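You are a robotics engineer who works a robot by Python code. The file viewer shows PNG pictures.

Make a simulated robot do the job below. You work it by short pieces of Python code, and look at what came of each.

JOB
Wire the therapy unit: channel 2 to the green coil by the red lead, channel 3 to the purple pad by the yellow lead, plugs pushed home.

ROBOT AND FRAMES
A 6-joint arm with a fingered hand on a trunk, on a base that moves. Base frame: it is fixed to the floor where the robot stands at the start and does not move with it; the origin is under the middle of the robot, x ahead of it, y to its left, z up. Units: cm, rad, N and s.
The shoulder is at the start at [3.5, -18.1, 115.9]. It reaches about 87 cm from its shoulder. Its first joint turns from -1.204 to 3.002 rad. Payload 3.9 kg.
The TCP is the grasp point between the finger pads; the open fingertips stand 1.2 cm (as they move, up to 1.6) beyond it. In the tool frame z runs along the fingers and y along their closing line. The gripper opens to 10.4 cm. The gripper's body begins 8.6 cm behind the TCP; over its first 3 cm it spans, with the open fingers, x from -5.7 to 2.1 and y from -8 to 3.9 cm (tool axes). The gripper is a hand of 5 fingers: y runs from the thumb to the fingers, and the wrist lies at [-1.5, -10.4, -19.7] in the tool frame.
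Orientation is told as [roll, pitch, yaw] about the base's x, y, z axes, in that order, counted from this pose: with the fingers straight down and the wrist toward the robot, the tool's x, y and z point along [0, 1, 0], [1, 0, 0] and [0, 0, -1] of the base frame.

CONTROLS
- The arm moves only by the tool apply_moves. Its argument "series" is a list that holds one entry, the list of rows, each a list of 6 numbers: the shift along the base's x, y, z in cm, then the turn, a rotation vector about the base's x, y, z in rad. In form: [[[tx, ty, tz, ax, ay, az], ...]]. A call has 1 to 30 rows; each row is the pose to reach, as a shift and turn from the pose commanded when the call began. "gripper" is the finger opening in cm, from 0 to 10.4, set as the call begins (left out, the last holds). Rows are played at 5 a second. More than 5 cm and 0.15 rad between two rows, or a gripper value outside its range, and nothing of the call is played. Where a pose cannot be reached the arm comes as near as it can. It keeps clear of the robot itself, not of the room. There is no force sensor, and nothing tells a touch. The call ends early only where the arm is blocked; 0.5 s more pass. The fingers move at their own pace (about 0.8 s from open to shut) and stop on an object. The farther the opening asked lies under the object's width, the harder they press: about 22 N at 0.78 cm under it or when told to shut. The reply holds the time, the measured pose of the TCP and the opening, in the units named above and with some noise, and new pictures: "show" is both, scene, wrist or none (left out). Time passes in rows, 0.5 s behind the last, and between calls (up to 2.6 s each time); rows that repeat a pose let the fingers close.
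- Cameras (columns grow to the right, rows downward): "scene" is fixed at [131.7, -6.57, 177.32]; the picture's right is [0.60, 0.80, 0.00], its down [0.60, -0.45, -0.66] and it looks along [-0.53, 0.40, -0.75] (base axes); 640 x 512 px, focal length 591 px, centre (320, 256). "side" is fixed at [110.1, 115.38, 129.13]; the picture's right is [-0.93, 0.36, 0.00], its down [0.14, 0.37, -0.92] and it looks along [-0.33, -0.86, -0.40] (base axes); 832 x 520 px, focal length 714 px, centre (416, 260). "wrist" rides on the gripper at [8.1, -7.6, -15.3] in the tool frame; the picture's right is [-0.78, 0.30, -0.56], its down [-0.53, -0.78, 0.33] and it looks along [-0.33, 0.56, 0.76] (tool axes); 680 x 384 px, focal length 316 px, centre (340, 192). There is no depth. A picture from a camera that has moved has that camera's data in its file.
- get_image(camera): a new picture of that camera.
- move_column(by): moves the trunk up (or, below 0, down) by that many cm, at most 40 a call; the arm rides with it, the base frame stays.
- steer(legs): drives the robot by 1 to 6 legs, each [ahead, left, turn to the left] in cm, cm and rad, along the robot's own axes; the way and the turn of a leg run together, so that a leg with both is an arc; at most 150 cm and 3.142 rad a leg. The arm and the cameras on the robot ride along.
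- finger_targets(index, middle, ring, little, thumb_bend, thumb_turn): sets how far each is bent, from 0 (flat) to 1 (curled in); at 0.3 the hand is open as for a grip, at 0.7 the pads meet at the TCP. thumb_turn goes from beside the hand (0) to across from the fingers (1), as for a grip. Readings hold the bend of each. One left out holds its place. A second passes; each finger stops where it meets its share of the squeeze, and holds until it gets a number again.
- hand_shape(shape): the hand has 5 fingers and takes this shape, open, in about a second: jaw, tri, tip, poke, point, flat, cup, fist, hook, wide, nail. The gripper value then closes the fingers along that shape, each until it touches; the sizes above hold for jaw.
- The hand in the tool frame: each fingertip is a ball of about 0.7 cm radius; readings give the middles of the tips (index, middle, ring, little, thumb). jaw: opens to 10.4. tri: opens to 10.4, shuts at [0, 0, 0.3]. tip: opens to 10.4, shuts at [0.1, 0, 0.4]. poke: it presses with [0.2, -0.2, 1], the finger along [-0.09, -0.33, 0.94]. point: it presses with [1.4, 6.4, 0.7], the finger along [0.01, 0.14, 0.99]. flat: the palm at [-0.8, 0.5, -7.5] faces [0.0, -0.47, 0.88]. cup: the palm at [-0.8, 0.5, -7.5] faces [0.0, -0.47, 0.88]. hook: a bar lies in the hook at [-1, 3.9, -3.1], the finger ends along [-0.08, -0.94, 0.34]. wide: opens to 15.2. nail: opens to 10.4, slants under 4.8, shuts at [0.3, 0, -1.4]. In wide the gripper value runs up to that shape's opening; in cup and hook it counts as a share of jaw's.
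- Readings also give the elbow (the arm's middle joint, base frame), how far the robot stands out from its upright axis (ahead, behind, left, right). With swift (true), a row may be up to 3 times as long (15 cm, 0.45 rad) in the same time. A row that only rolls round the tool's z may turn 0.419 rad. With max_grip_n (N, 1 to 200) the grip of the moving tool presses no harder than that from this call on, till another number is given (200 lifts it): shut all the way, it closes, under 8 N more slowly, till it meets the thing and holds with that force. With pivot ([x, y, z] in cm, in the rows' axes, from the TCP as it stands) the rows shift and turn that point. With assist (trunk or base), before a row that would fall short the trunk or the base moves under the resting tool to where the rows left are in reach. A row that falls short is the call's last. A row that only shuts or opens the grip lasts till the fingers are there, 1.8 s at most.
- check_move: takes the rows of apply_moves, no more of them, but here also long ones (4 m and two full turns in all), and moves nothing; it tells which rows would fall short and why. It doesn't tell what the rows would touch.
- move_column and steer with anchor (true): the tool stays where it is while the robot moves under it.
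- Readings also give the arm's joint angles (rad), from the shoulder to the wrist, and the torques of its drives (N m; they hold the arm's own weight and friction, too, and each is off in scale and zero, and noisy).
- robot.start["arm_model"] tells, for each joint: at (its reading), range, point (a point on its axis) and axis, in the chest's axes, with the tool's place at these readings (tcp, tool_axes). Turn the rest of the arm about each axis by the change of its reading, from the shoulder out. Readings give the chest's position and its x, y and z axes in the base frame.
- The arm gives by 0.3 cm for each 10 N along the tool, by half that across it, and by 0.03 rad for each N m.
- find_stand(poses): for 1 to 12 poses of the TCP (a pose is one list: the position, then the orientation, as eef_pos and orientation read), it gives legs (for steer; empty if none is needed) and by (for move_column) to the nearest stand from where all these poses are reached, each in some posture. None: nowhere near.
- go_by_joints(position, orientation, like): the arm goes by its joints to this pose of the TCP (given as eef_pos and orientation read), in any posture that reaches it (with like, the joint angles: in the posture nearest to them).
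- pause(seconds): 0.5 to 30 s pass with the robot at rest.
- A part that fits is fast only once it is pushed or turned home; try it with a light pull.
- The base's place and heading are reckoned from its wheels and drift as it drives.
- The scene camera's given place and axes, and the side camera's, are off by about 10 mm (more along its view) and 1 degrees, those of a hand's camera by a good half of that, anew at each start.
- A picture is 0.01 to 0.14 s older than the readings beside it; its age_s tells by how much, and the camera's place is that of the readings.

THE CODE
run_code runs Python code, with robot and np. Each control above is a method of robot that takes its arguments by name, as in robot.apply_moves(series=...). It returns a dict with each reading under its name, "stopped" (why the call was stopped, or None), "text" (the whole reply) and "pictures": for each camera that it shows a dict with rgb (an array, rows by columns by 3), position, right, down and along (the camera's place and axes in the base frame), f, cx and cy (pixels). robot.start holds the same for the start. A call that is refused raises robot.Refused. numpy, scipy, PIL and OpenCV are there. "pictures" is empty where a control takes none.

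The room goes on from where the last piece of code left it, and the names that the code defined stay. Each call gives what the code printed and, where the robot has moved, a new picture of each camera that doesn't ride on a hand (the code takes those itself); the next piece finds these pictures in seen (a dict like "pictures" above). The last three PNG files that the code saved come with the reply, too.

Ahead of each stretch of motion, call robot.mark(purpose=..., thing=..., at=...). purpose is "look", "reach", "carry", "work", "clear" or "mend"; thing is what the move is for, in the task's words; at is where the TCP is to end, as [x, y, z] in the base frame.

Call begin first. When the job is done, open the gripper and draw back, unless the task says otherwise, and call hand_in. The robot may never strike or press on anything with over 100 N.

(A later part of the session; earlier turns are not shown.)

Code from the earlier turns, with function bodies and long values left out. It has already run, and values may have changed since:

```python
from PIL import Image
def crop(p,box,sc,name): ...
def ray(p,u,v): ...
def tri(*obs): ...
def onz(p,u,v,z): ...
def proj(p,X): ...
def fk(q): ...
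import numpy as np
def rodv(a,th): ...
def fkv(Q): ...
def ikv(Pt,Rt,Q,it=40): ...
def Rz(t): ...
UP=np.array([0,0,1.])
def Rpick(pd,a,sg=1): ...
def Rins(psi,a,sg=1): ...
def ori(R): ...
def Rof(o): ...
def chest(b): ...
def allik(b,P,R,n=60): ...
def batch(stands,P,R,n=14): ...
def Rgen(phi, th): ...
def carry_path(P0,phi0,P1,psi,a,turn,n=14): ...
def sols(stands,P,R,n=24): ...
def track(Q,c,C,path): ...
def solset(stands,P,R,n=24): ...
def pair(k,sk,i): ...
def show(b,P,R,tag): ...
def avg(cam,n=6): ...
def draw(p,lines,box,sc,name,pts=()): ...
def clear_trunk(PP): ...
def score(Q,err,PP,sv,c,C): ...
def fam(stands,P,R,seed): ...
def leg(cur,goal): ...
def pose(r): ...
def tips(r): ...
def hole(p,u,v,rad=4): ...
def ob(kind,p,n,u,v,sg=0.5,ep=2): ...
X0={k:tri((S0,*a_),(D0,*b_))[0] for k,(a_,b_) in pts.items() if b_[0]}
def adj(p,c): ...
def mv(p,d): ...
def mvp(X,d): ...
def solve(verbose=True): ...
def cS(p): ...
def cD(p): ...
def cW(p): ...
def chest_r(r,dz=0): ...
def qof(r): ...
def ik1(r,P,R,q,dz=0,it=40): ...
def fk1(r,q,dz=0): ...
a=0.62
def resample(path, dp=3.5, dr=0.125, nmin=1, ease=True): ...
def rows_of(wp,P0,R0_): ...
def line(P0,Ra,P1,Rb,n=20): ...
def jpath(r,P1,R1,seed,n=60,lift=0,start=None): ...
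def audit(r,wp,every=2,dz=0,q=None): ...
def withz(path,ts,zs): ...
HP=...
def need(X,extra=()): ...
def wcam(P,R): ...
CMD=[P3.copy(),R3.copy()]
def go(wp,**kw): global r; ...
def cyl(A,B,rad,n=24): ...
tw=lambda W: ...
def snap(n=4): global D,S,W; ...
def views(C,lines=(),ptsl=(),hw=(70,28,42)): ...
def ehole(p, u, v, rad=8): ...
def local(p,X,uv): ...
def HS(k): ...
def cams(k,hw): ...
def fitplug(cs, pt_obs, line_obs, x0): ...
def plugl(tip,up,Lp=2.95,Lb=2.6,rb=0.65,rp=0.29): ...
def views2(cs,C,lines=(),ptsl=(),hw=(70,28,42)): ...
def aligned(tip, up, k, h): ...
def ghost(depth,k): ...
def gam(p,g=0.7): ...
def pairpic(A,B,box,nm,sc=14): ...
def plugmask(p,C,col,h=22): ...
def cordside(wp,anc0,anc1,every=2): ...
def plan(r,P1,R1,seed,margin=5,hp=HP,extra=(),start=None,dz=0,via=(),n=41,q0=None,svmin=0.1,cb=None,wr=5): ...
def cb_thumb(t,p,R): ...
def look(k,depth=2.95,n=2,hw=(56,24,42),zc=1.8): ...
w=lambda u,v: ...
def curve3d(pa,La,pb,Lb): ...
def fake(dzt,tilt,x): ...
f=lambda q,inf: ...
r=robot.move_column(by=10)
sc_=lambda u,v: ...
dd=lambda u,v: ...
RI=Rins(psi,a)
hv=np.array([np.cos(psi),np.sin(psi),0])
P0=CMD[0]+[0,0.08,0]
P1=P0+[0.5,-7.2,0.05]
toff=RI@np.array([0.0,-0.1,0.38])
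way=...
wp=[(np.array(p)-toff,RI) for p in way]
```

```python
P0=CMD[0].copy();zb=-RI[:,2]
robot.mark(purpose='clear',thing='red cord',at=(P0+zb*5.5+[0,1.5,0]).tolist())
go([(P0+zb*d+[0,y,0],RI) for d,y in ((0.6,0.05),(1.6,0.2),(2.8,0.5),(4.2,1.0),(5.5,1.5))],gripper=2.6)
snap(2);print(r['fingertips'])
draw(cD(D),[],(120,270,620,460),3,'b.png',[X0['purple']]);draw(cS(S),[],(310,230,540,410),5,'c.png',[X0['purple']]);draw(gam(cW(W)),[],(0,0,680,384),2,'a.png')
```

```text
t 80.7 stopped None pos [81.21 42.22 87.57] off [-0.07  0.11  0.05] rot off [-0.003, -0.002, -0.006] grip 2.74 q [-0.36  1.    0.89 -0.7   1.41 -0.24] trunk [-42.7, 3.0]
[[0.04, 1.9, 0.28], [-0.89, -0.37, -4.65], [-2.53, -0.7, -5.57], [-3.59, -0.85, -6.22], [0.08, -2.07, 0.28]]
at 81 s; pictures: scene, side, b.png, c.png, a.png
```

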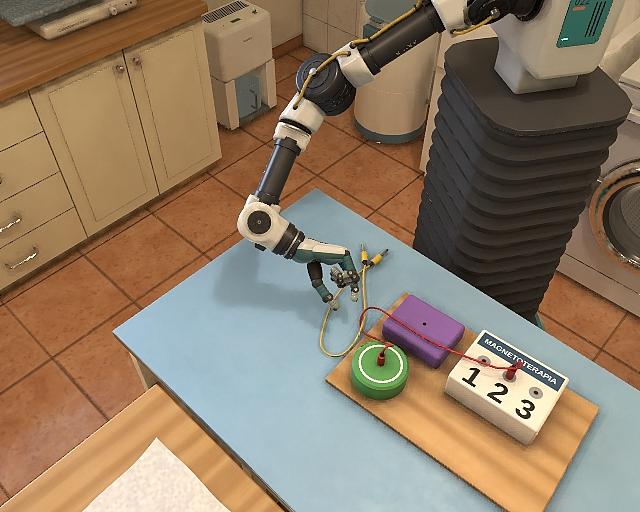

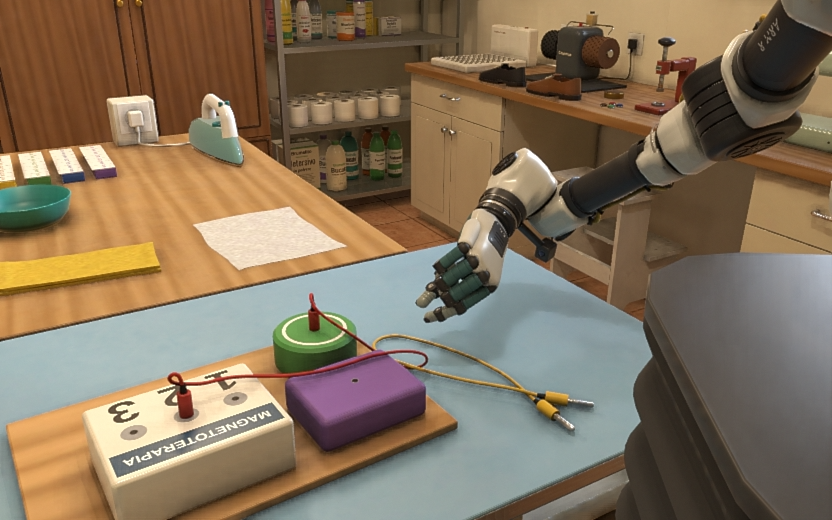

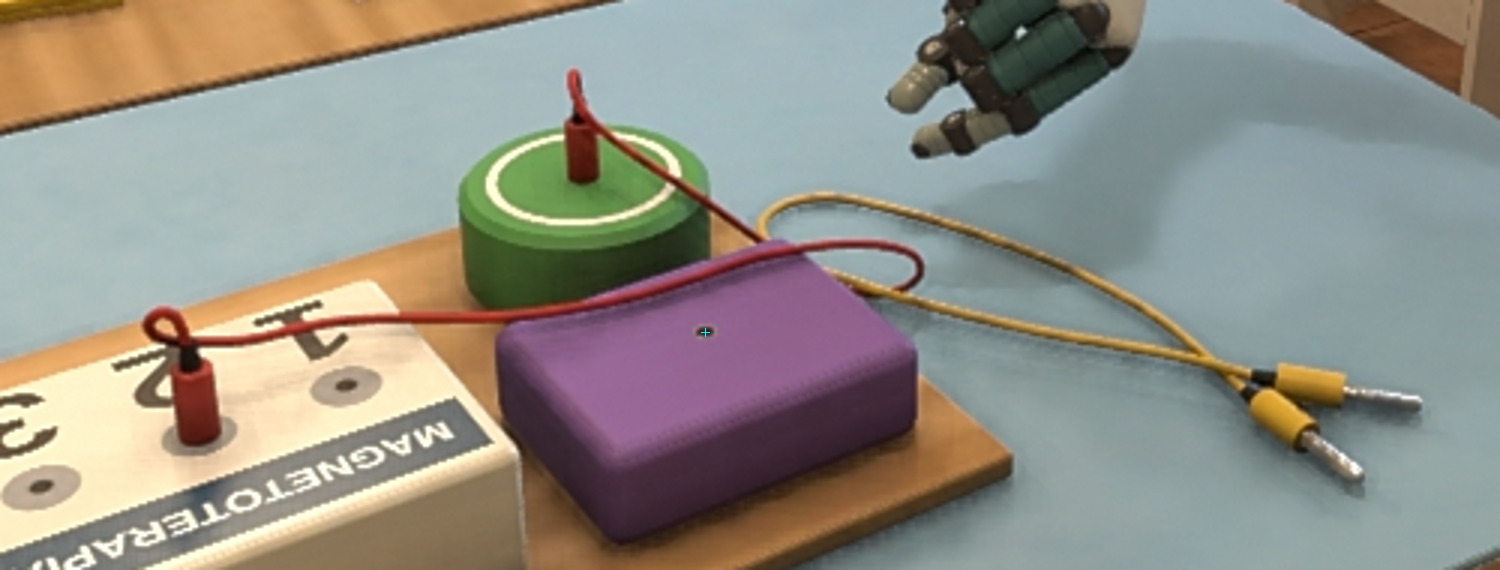

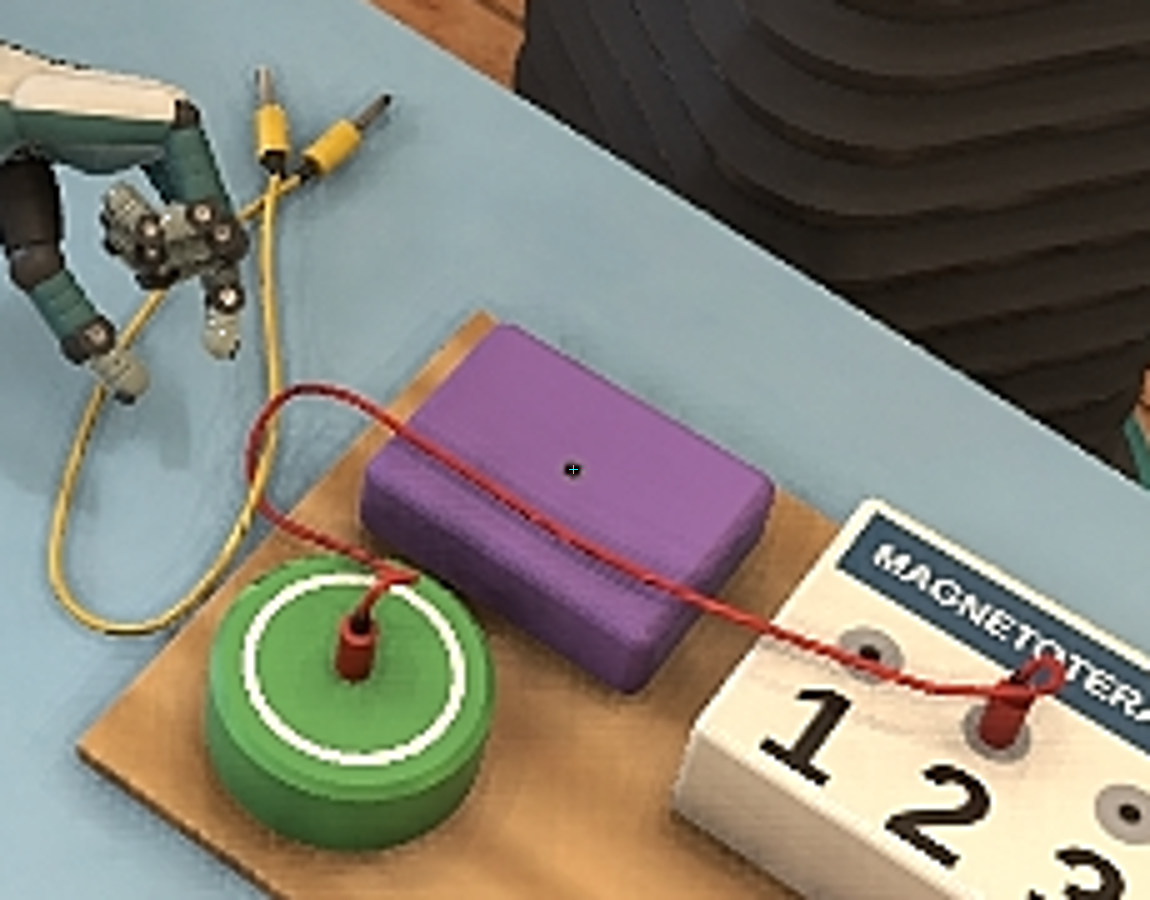

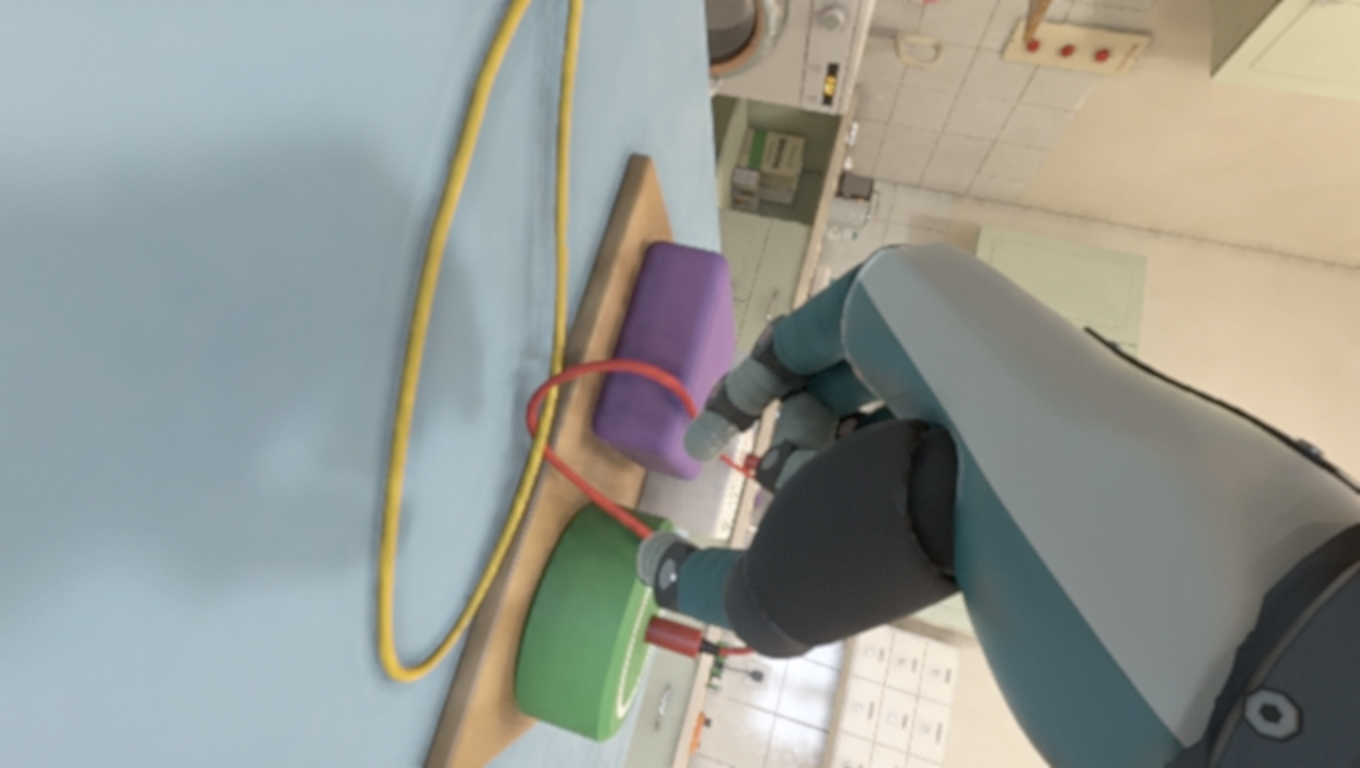

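```python
snap(4)
sc_=lambda u,v:(310+u/5,230+v/5);dd=lambda u,v:(120+u/3,270+v/3)
Ya_t,e=tri((cS(S),*sc_(262,66)),(cD(D),*dd(1422,403)));print('Ya tip',Ya_t,e)
Ya_r,e=tri((cS(S),*sc_(273,152)),(cD(D),*dd(1280,381)));print('Ya rear',Ya_r,e,np.arctan2(*(Ya_t-Ya_r)[1::-1]))
phi=np.arctan2(*(Ya_t-Ya_r)[1::-1]);pd=np.array([np.cos(phi),np.sin(phi),0]);G=Ya_r+pd*1.1;G[2]=80.7
RH=Rgen(phi,a);H=G-RH@np.array([0.05,-0.05,0.35])+[0,0,3.6];print(H)
for z in (0,-3.6): f(*ik1(r,H+[0,0,z],RH,[-0.3,1,1.1,-1.5,1.8,1.4]))
path=plan(r,H,RH,[-0.3,1,1.1,-1.5,1.8,1.4],margin=4.5,start=tuple(CMD));wp=resample(path,3.0,0.125);audit(r,wp)
print(robot.check_move(series=[rows_of(wp,*CMD)])['text'])
draw(cS(S),plugl(Ya_t,(Ya_r-Ya_t)),(345,235,400,280),16,'a.png');draw(cD(D),plugl(Ya_t,(Ya_r-Ya_t)),(515,375,605,440),12,'b.png')
```

```text
Ya tip [67.13 59.14 80.7 ] [0.04, 0.04]
Ya rear [71.55 56.05 80.83] [0.1, 0.1] 2.5313787392056897
[70.88 56.58 84.56]
     [-0.25  0.94  1.11 -1.53  1.78  1.47] {'err': 0.0, 'lim': 0.23, 'sv': 0.25, 'trunk': 17.1, 'elb': [55.09, 59.48, 112.8]}
     [-0.17  0.85  0.97 -1.67  1.79  1.38] {'err': 0.0, 'lim': 0.21, 'sv': 0.25, 'trunk': 15.2, 'elb': [57.08, 60.59, 110.42]}
goal [-0.25  0.94  1.11 -1.53  1.78  1.47] {'err': 0.0, 'lim': 0.23, 'sv': 0.25, 'trunk': 17.1, 'elb': [55.09, 59.48, 112.8]}
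min clearance [5.93 5.73 5.62 5.68 5.65 5.62 5.92 6.52 6.64 5.39 2.86]
0 [81.06 42.42 87.48] q [-0.33  0.99  0.87 -0.75  1.44 -0.18] dq 0.05 err 0.00 sv 0.17 trunk 18.2 elbz 114 camz 90
2 [79.94 43.79 87.49] q [-0.33  1.04  0.91 -0.85  1.48  0.04] dq 0.12 err 0.00 sv 0.17 trunk 19.0 elbz 115 camz 93
4 [78.7  45.46 87.86] q [-0.33  1.07  0.95 -0.95  1.53  0.29] dq 0.13 err 0.00 sv 0.17 trunk 19.7 elbz 116 camz 96
6 [77.32 47.24 88.03] q [-0.32  1.09  1.   -1.05  1.58  0.54] dq 0.12 err 0.00 sv 0.17 trunk 20.0 elbz 117 camz 99
8 [75.85 49.18 88.16] q [-0.3   1.09  1.05 -1.16  1.64  0.78] dq 0.12 err 0.00 sv 0.18 trunk 20.0 elbz 117 camz 101
10 [74.41 51.29 88.8 ] q [-0.28  1.09  1.1  -1.26  1.71  1.03] dq 0.12 err 0.00 sv 0.19 trunk 19.9 elbz 117 camz 104
12 [72.81 53.49 88.49] q [-0.27  1.05  1.14 -1.37  1.78  1.27] dq 0.11 err 0.00 sv 0.21 trunk 19.2 elbz 116 camz 105
14 [71.21 55.97 85.43] q [-0.26  0.96  1.12 -1.5   1.78  1.44] dq 0.07 err 0.00 sv 0.24 trunk 17.6 elbz 113 camz 102
15 [70.88 56.58 84.56] q [-0.25  0.94  1.11 -1.53  1.78  1.47] dq 0.03 err 0.00 sv 0.25 trunk 17.1 elbz 113 camz 102
every row is in reach
fingertips at the last pose, as now bent (base frame): [[71.8, 58.2, 84.3], [73.5, 54.3, 87.9], [74.8, 53.0, 87.7], [75.8, 52.2, 87.6], [69.5, 55.0, 84.3]]
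at 81 s; pictures: scene, side, a.png, b.png
```

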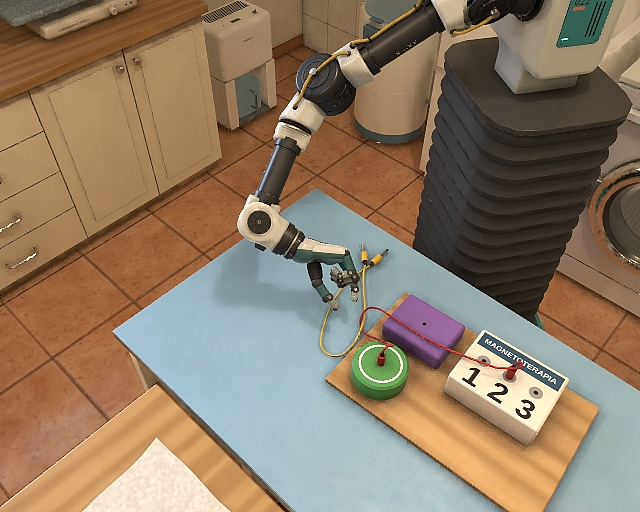

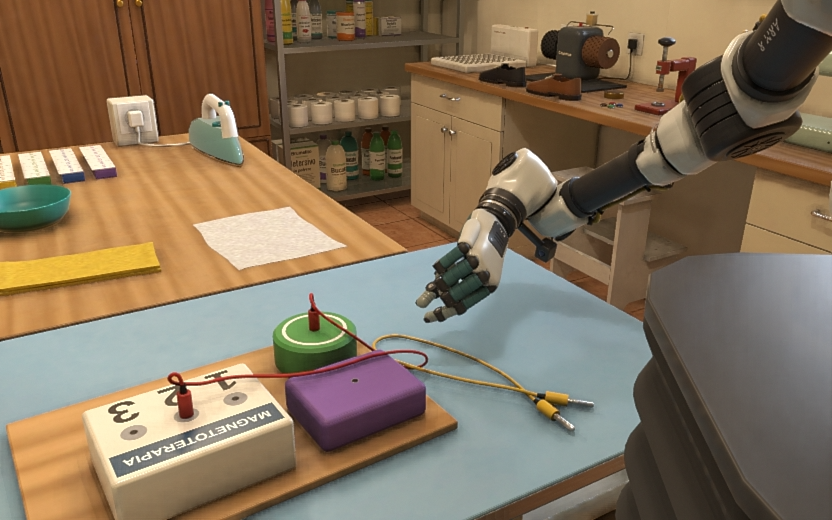

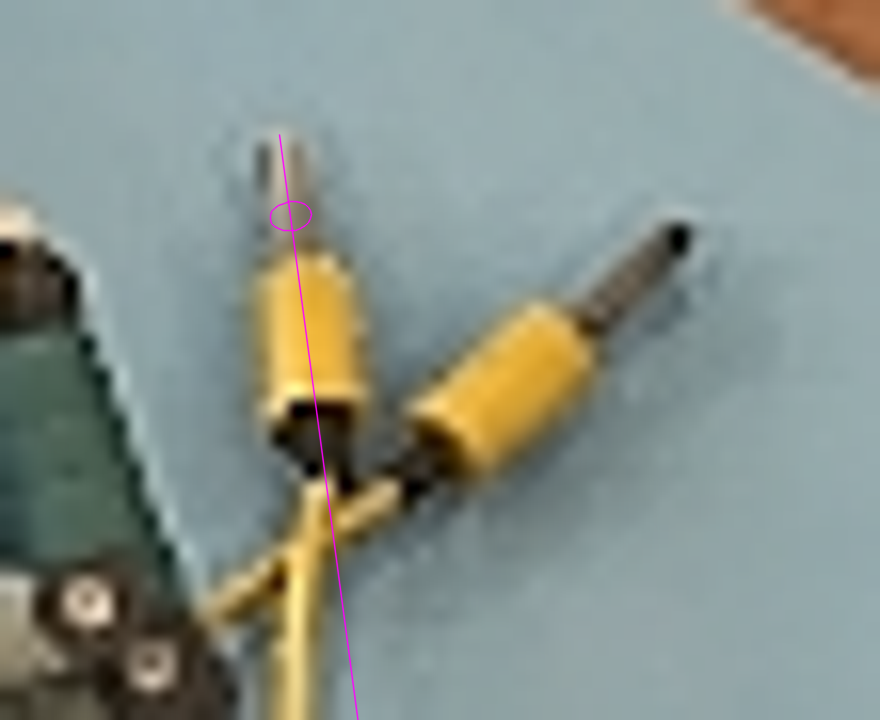

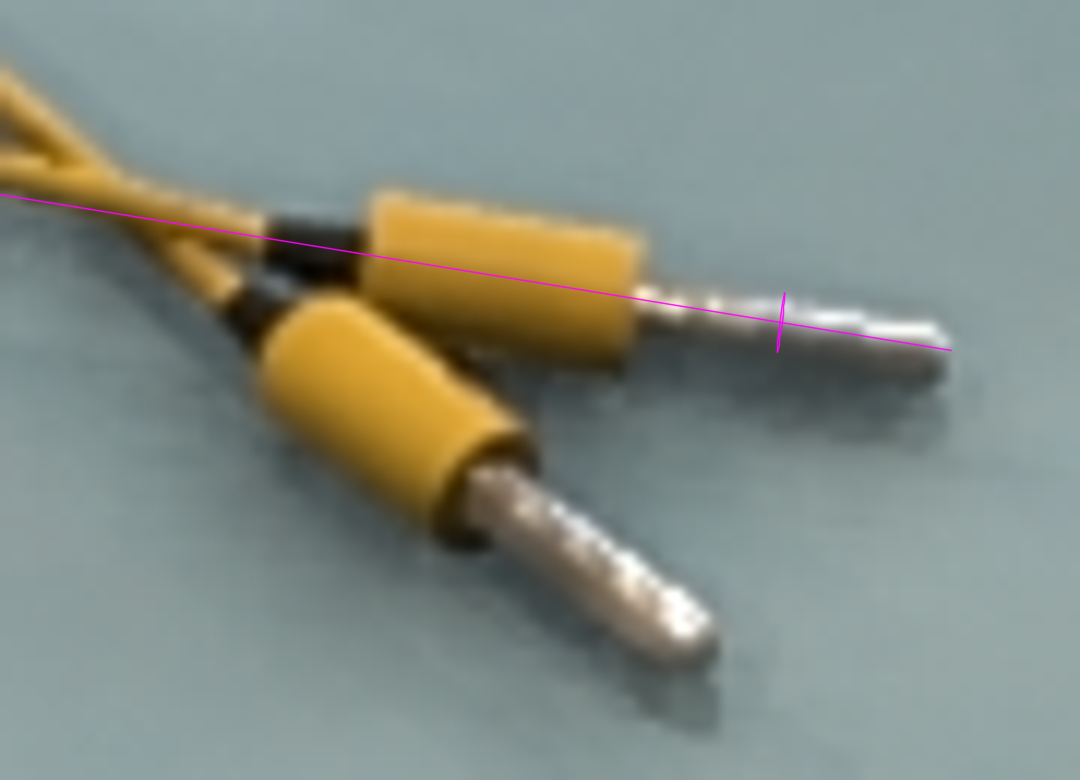

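```python
robot.mark(purpose='reach',thing='plug of the yellow lead',at=(H-[0,0,3.5]).tolist())
go(wp,gripper=1.9)
snap(3);print(r['fingertips'],tw(W)[0])
uy=(Ya_r-Ya_t)/np.linalg.norm(Ya_r-Ya_t)
draw(cW(W),plugl(Ya_t,uy),(260,170,420,320),7,'a.png',list(tips(r)[[0,4]]))
draw(cD(D),[],(505,320,625,440),8,'b.png',list(tips(r)[[0,4]]))
```

```text
t 84.9 stopped None pos [70.98 56.49 84.64] off [ 0.1  -0.09  0.08] rot off [-0.001, -0.007, 0.004] grip 2.01 q [-0.27  0.95  1.13 -1.52  1.77  1.47] trunk [-42.7, 3.0]
[[-0.03, 1.6, 0.38], [-0.82, -0.48, -4.71], [-2.5, -0.68, -5.52], [-3.59, -0.85, -6.22], [0.0, -1.7, 0.28]] [70.84 56.64 84.5 ]
at 85 s; pictures: scene, side, a.png, b.png
```

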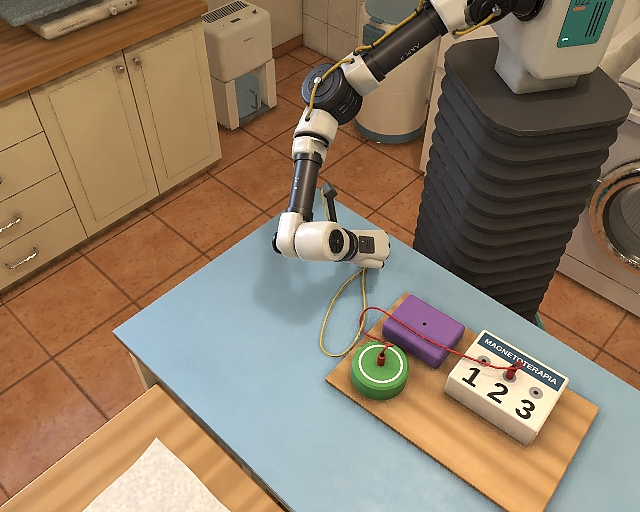

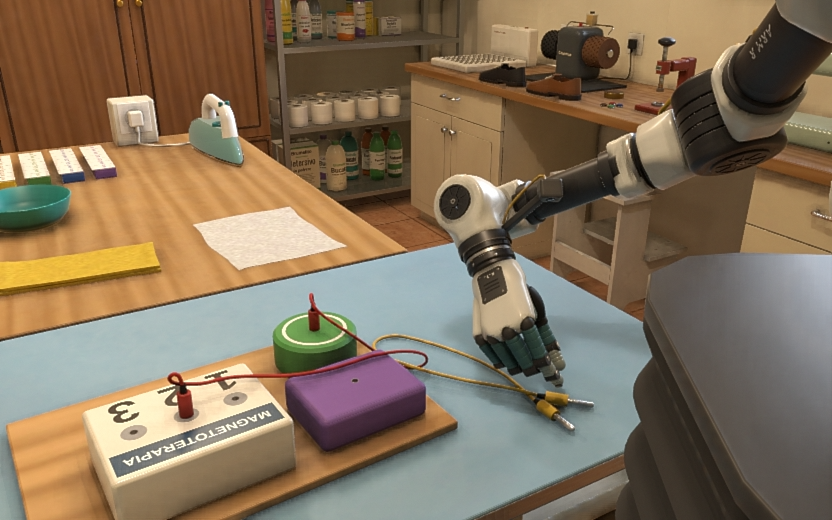

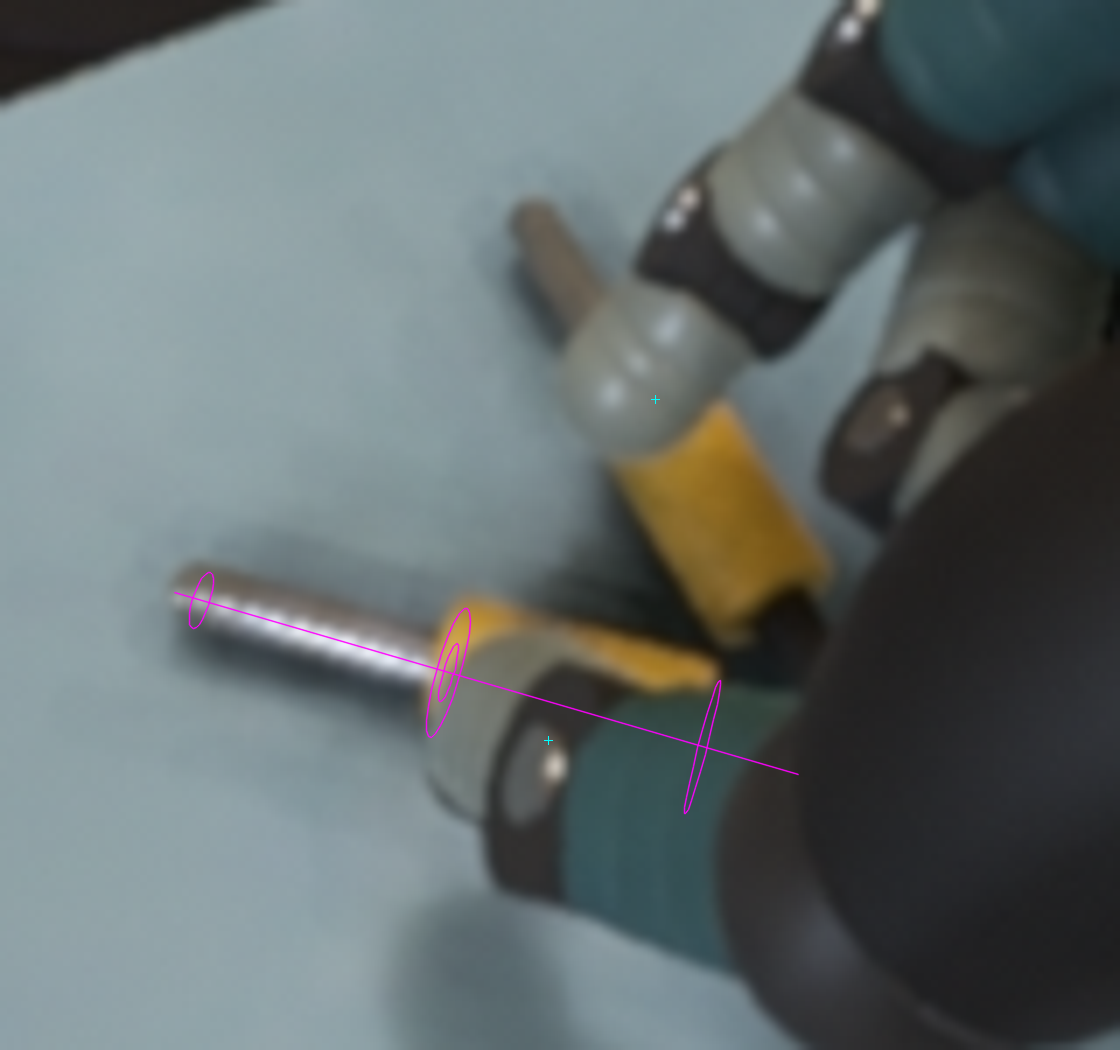

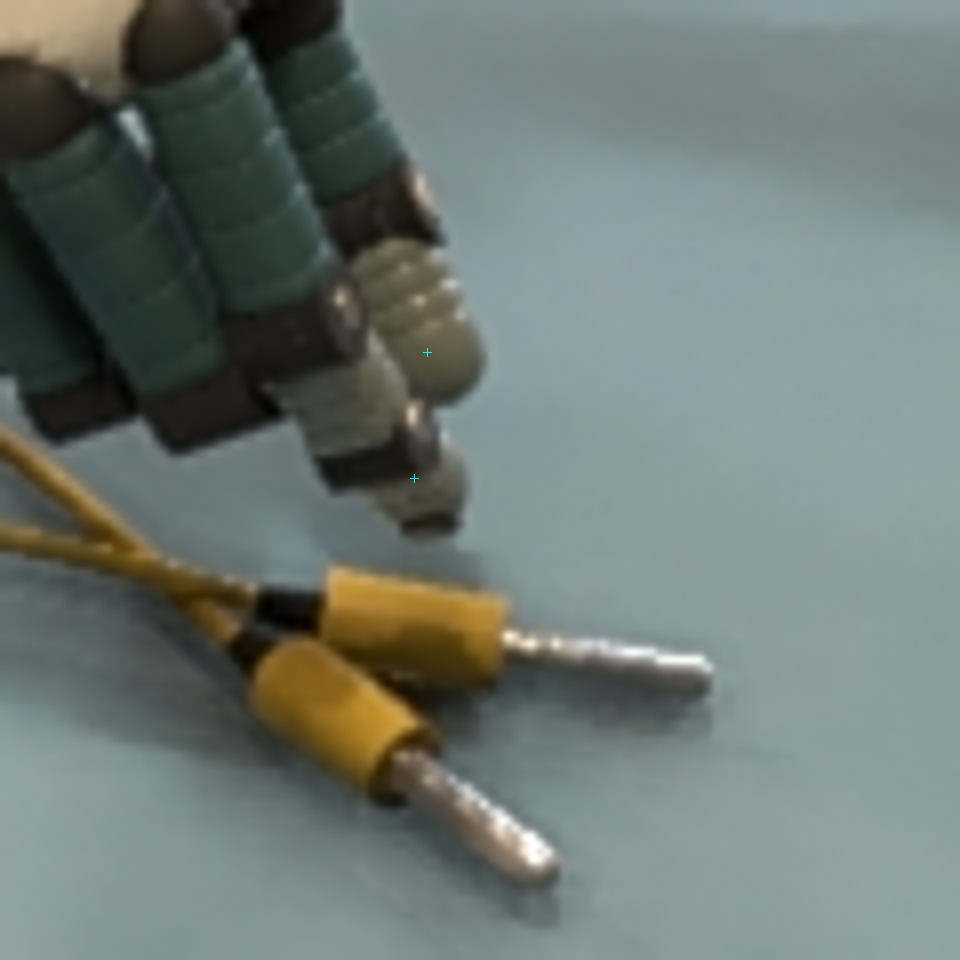

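```python
Wc=cW(W);wz=lambda u,v,z:onz(Wc,260+u/7,170+v/7,z)
A=wz(198,591,80.7);B=wz(440,660,80.76);phi=np.arctan2(*(A-B)[1::-1]);print(A,B,phi)
b1=wz(535,222,80.7);b2=wz(778,600,80.75);ub=(b1-b2)/np.linalg.norm(b1-b2);print(b1,b2,np.arctan2(ub[1],ub[0]))
pd=np.array([np.cos(phi),np.sin(phi),0]);RG_=Rgen(phi,a);yv=RG_[:,1]
F=A-pd*2.65;G=F-pd*1.3
for t in (1.35,1.5,1.65): x=G+yv*t-b2;print(t,'gap to twin',np.linalg.norm((x-ub*(x@ub))[:2])-1.35)
PG=G-RG_@np.array([0.05,-0.05,0.35])-yv*0.1;PG[2]=81.0
off=tw(W)[0]-CMD[0];print('PG',PG,'off',off);PG=PG-off*[1,1,0]
robot.mark(purpose='reach',thing='plug of the yellow lead',at=PG.tolist())
go([(PG+[0,0,z]+pd*d,RG_) for z,d in ((2.4,0.35),(1.3,0.5),(0.6,0.4),(0.2,0.15),(0.0,0))])
snap(2);print(r['joint torques'],tips(r)[[0,4]])
draw(cW(W),[],(260,170,420,320),7,'a.png',list(tips(r)[[0,4]]))
draw(cD(D),[],(505,340,625,440),8,'b.png',list(tips(r)[[0,4]]))
```

```text
[67.37 59.08 80.7 ] [69.51 57.6  80.76] 2.537943779795214
[71.96 62.35 80.7 ] [72.94 57.2  80.75] 1.75839822531686
1.35 gap to twin 0.033283565144432314
1.5 gap to twin -0.07340139326789363
1.65 gap to twin -0.1800863513091726
PG [70.8  56.65 81.  ] off [-0.03  0.05 -0.05]
t 86.4 stopped None pos [70.84 56.63 81.22] off [0.01 0.03 0.22] rot off [0.001, -0.006, -0.002] grip 2.03 q [-0.18  0.86  0.99 -1.65  1.79  1.39] trunk [-42.7, 3.0]
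[4.26, 13.13, -0.71, 2.77, 0.74, 0.22, -0.25] [[71.59 58.06 80.9 ]
 [69.62 55.43 81.09]]
at 86 s; pictures: scene, side, a.png, b.png
```

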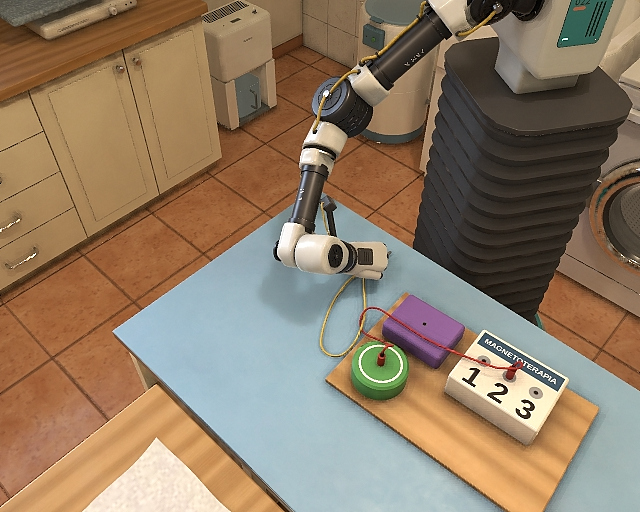

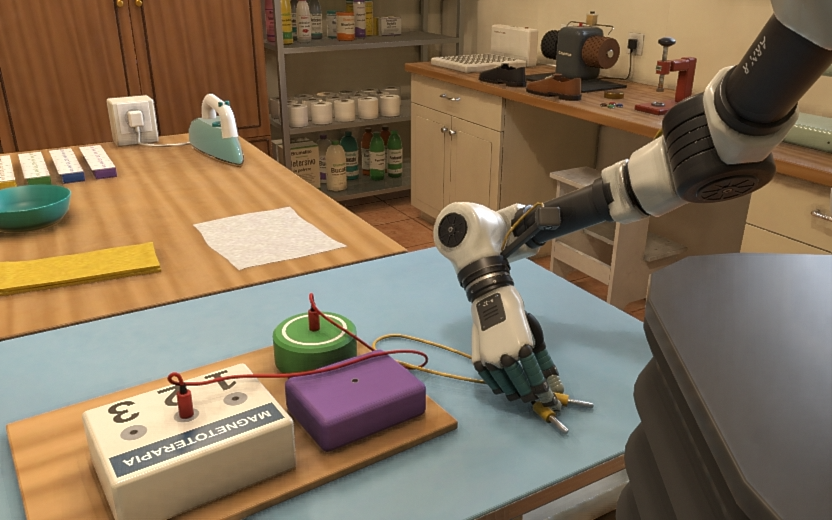

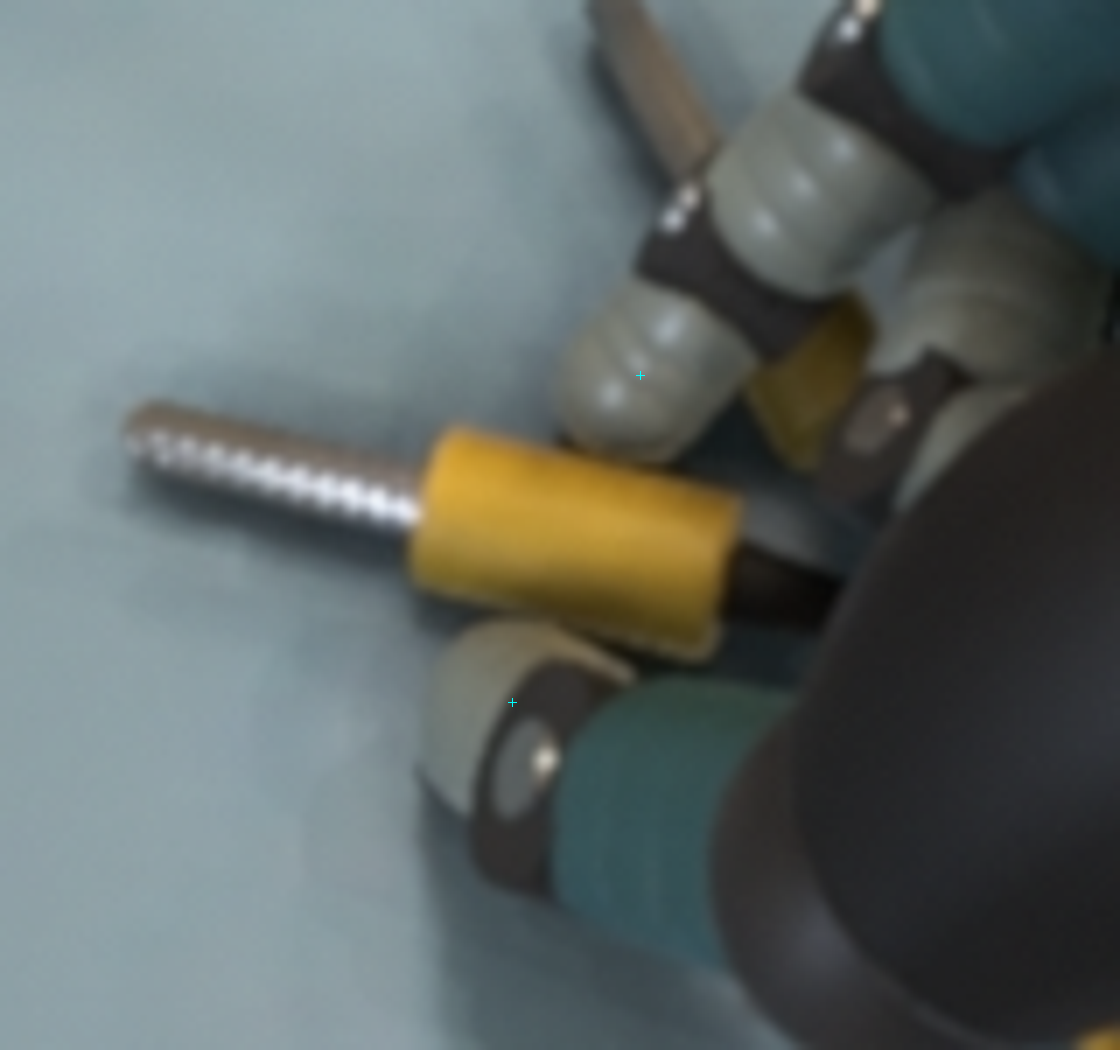

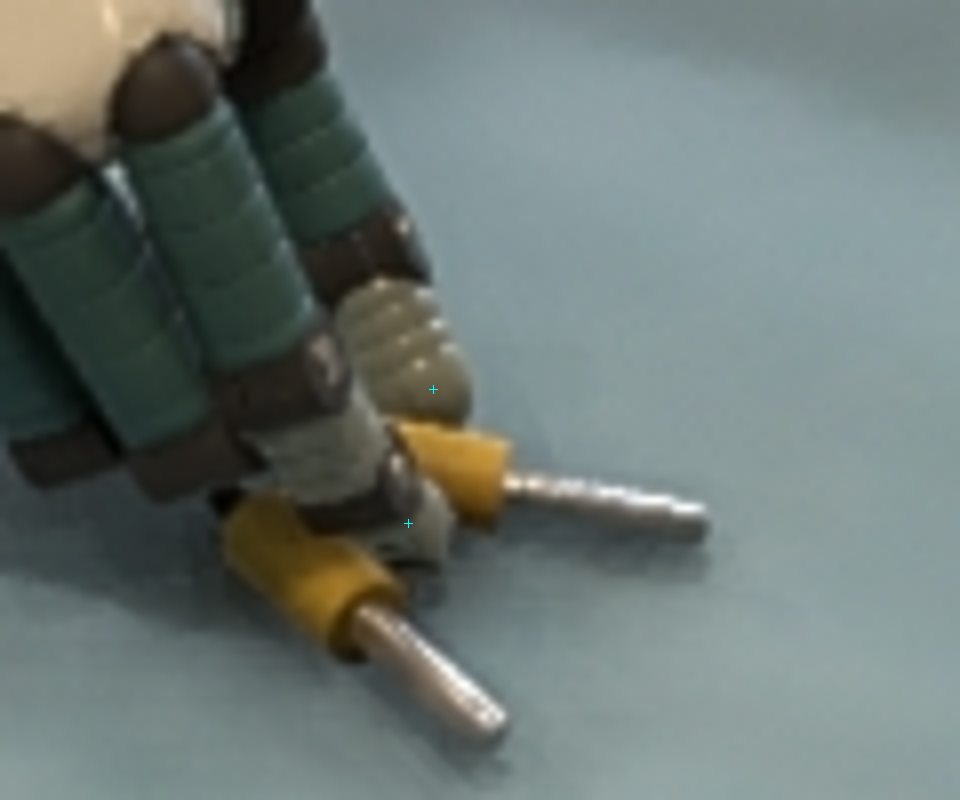

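```python
PG2=PG+[0,0,-0.2]
go([(PG2,RG_)]);go([(PG2,RG_)]*2,gripper=0,max_grip_n=25)
robot.mark(purpose='carry',thing='plug of the yellow lead to the purple pad',at=(X0['purple']+[0,0,6]).tolist())
go([(PG2+[0,0,z],RG_) for z in (0.6,1.3,2.1,3.0,3.8)])
snap(2);print(r['fingertips'])
draw(cW(W),[],(260,170,420,320),7,'a.png',list(tips(r)[[0,4]]))
psi=-0.3;RI=Rins(psi,a);TIP=np.array([3.35,-0.17,2.95]);HPP=np.vstack([HP,TIP])
PH=X0['purple']+[0,0,1.5]-RI@TIP;print(PH)
path=plan(r,PH,RI,[-0.4,1,1.45,-0.8,0.95,0.15],margin=3,hp=HPP,start=tuple(CMD),via=[(0.6,[84,55,91],0.3)]);wp=resample(path,2.6,0.11);audit(r,wp)
cordside(wp,[83,45,81],[83,45,81]);print(robot.check_move(series=[rows_of(wp[:30],*CMD)])['text'])
```

```text
t 87.1 stopped None pos [70.9  56.69 81.27] off [0.07 0.09 0.47] rot off [0.001, -0.006, -0.002] grip 1.88 q [-0.17  0.86  0.99 -1.65  1.79  1.39] trunk [-42.7, 3.0]
t 88.0 stopped None pos [70.94 56.7  81.32] off [0.11 0.1  0.52] rot off [0.002, -0.006, 0.002] grip 0.55 q [-0.17  0.86  0.99 -1.66  1.8   1.38] trunk [-42.7, 3.0]
t 89.6 stopped None pos [70.81 56.61 84.65] off [-0.02  0.01  0.05] rot off [-0.004, -0.001, 0.006] grip 0.82 q [-0.27  0.95  1.13 -1.53  1.77  1.47] trunk [-42.7, 3.0]
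[[0.14, 1.12, 0.41], [-0.69, -0.18, -5.92], [-2.56, -0.42, -6.6], [-3.7, -0.59, -7.03], [0.22, -1.14, 0.22]]
[93.26 52.1  91.36]
goal [-0.52  1.01  1.55 -0.73  0.78  0.12] {'err': 0.0, 'lim': 0.63, 'sv': 0.19, 'trunk': 18.9, 'elb': [50.7, 60.25, 115.5]}
min clearance [2.9  3.52 4.08 4.73 5.17 5.63 5.11 3.93 4.4  3.72 1.52]
0 [71.38 56.52 84.78] q [-0.26  0.95  1.13 -1.52  1.77  1.44] dq 0.03 err 0.00 sv 0.25 trunk 17.3 elbz 113 camz 102
2 [73.98 56.13 85.91] q [-0.3   1.    1.21 -1.4   1.67  1.33] dq 0.07 err 0.00 sv 0.23 trunk 18.3 elbz 114 camz 102
4 [77.04 55.56 87.58] q [-0.35  1.06  1.29 -1.27  1.56  1.19] dq 0.07 err 0.00 sv 0.21 trunk 19.5 elbz 116 camz 103
6 [80.16 55.22 88.95] q [-0.4   1.11  1.36 -1.14  1.43  1.02] dq 0.09 err 0.00 sv 0.18 trunk 20.5 elbz 118 camz 103
8 [83.43 54.83 90.44] q [-0.46  1.16  1.43 -1.    1.29  0.84] dq 0.09 err 0.00 sv 0.15 trunk 21.5 elbz 119 camz 102
10 [87.12 54.07 92.84] q [-0.49  1.22  1.5  -0.87  1.15  0.65] dq 0.09 err 0.00 sv 0.11 trunk 22.5 elbz 121 camz 102
12 [90.54 53.39 94.18] q [-0.51  1.21  1.54 -0.79  1.02  0.46] dq 0.10 err 0.00 sv 0.11 trunk 22.5 elbz 121 camz 101
14 [92.66 52.6  92.97] q [-0.51  1.1   1.55 -0.74  0.87  0.25] dq 0.11 err 0.00 sv 0.15 trunk 20.6 elbz 118 camz 97
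16 [93.26 52.1  91.36] q [-0.52  1.01  1.55 -0.73  0.78  0.12] dq 0.04 err 0.00 sv 0.19 trunk 18.9 elbz 116 camz 94
0 [71.38 56.52 84.78] pin [-0.83  0.56 -0.04] cord past pin (deg) -141 side y -0.16
2 [73.98 56.13 85.91] pin [-0.83  0.51 -0.21] cord past pin (deg) -126 side y -0.33
4 [77.04 55.56 87.58] pin [-0.8   0.45 -0.4 ] cord past pin (deg) -105 side y -0.49
6 [80.16 55.22 88.95] pin [-0.72  0.38 -0.58] cord past pin (deg) -80 side y -0.62
8 [83.43 54.83 90.44] pin [-0.6   0.32 -0.74] cord past pin (deg) -51 side y -0.66
10 [87.12 54.07 92.84] pin [-0.45  0.23 -0.86] cord past pin (deg) -22 side y -0.57
12 [90.54 53.39 94.18] pin [-0.28  0.14 -0.95] cord past pin (deg) -1 side y -0.47
14 [92.66 52.6  92.97] pin [-0.09  0.06 -0.99] cord past pin (deg) 15 side y -0.43
16 [93.26 52.1  91.36] pin [ 0.  0. -1.] cord past pin (deg) 23 side y -0.44
every row is in reach
fingertips at the last pose, as now bent (base frame): [[93.8, 53.1, 91.1], [89.0, 53.2, 95.5], [89.4, 52.9, 97.2], [89.7, 52.6, 98.5], [93.0, 50.9, 91.1]]
at 90 s; pictures: scene, side, a.png
```

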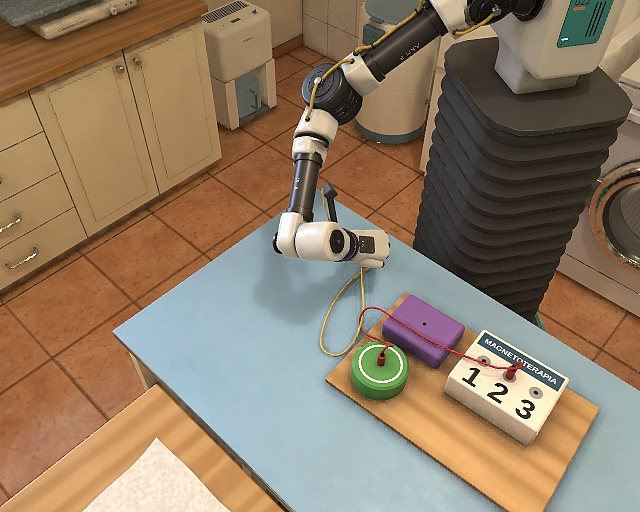

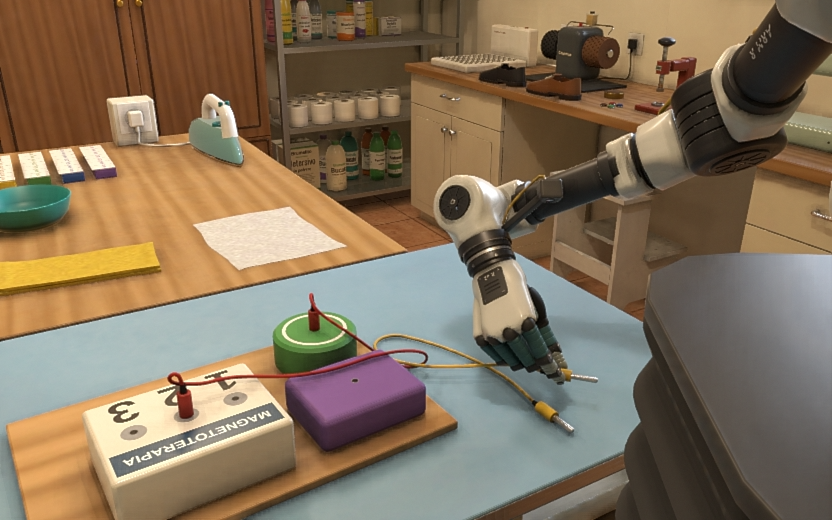

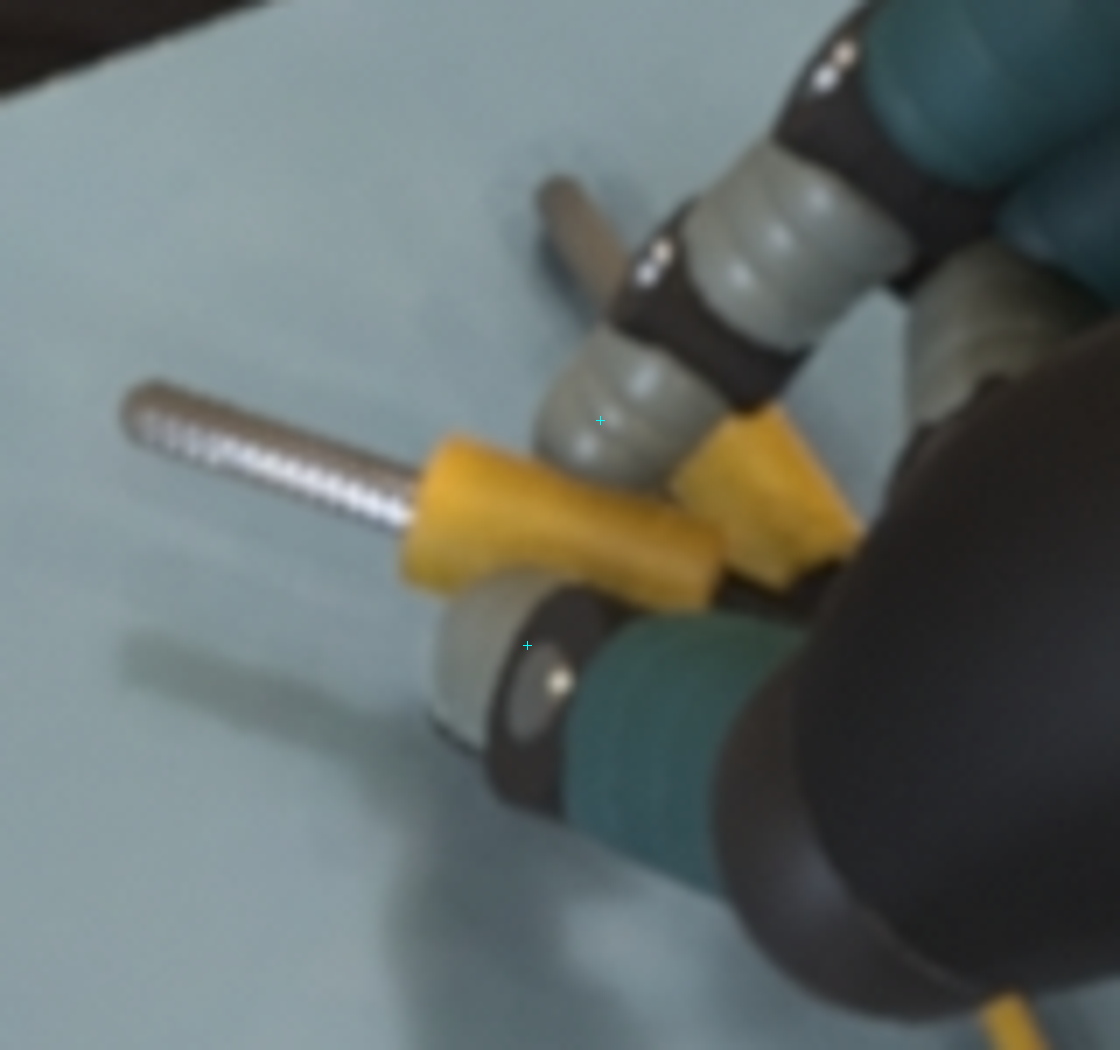

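```python
robot.mark(purpose='carry',thing='yellow lead plug to the purple pad',at=[93.3,52.1,91.4])
r=go(wp)
snap(4)
Image.fromarray(W['rgb']).resize((1360,768),Image.BICUBIC).save('wfull.png')
print(tw(W)[0], proj(gam(cW(W)),X0['purple']))
```

```text
t 93.5 stopped None pos [93.23 52.01 91.43] off [-0.03 -0.09  0.07] rot off [-0.002, -0.002, -0.005] grip 0.82 q [-0.54  1.02  1.57 -0.7   0.75  0.1 ] trunk [-42.7, 3.0]
[93.32 51.97 91.54] [253.27 224.47]
at 94 s; pictures: scene, side, wfull.png
```

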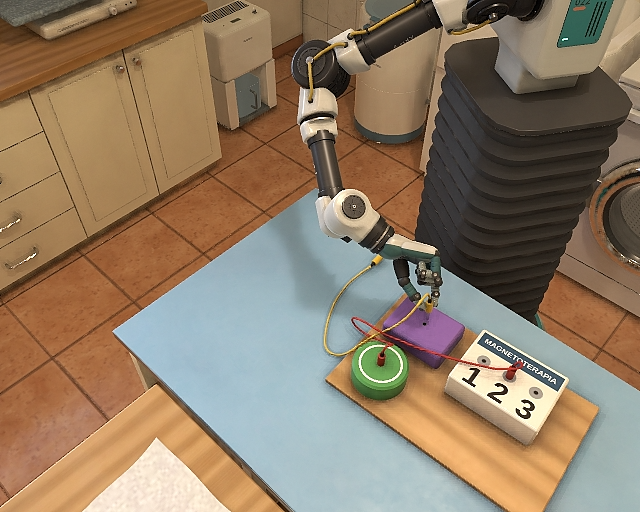

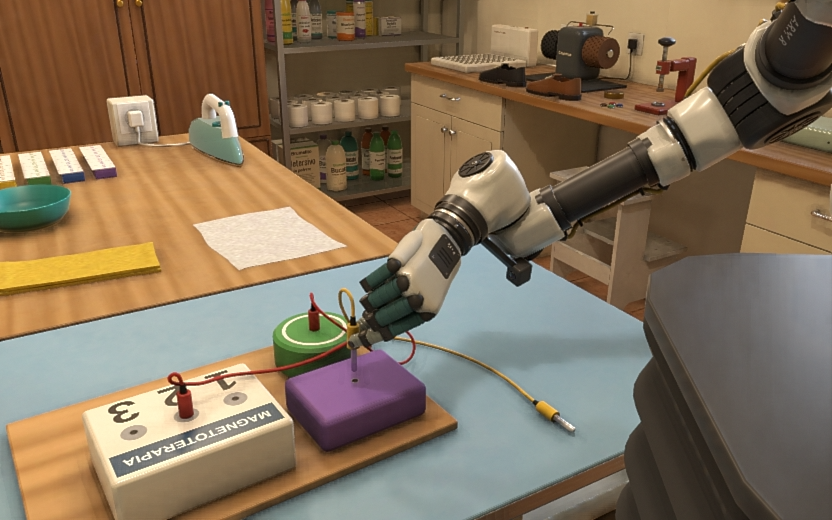

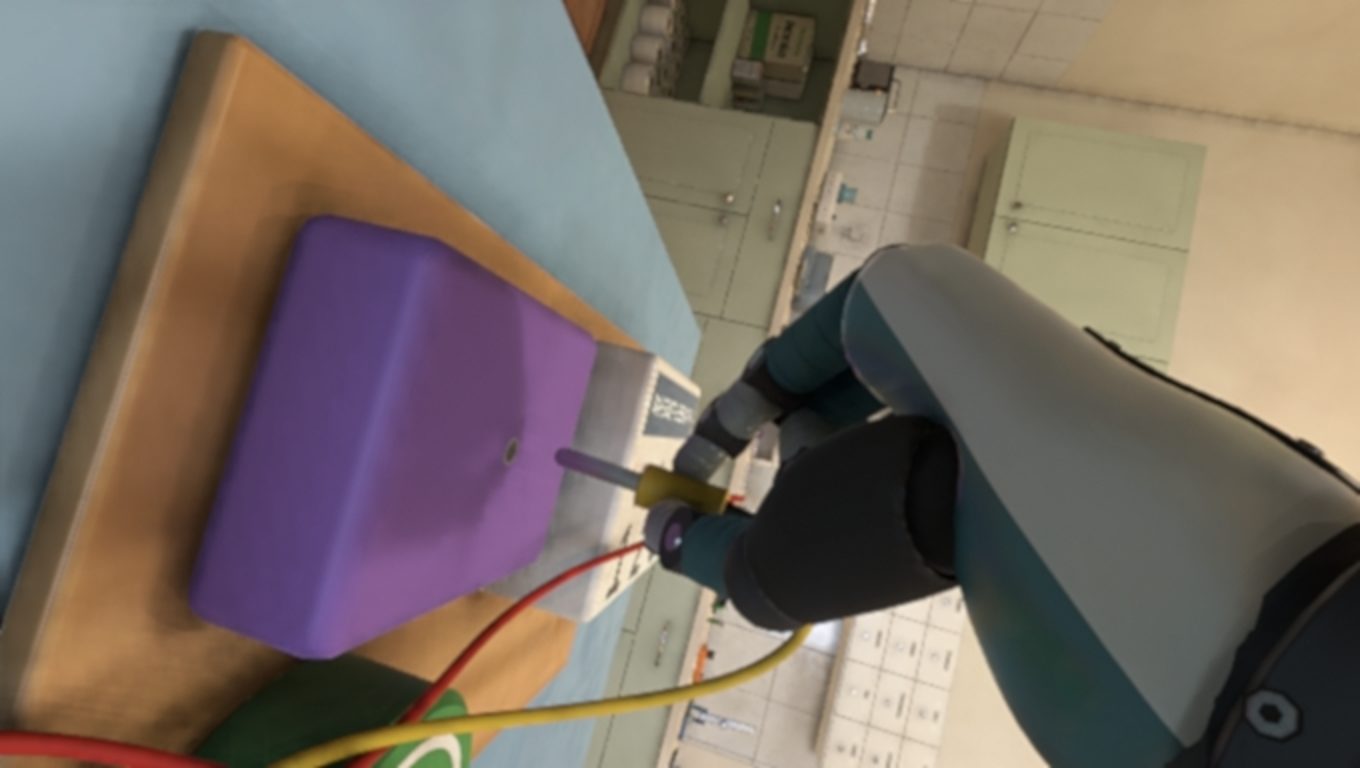

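```python
k='purple'
cs=cams(k,(255.7,225.7))
views2(cs,X0[k]+[0,0,3.2],[],[X0[k]])
```

```text
w.png origin (233, 169) scale 6
s.png origin (398, 286) scale 15
d.png origin (312, 313) scale 10
at 94 s; pictures: w.png, s.png, d.png
```

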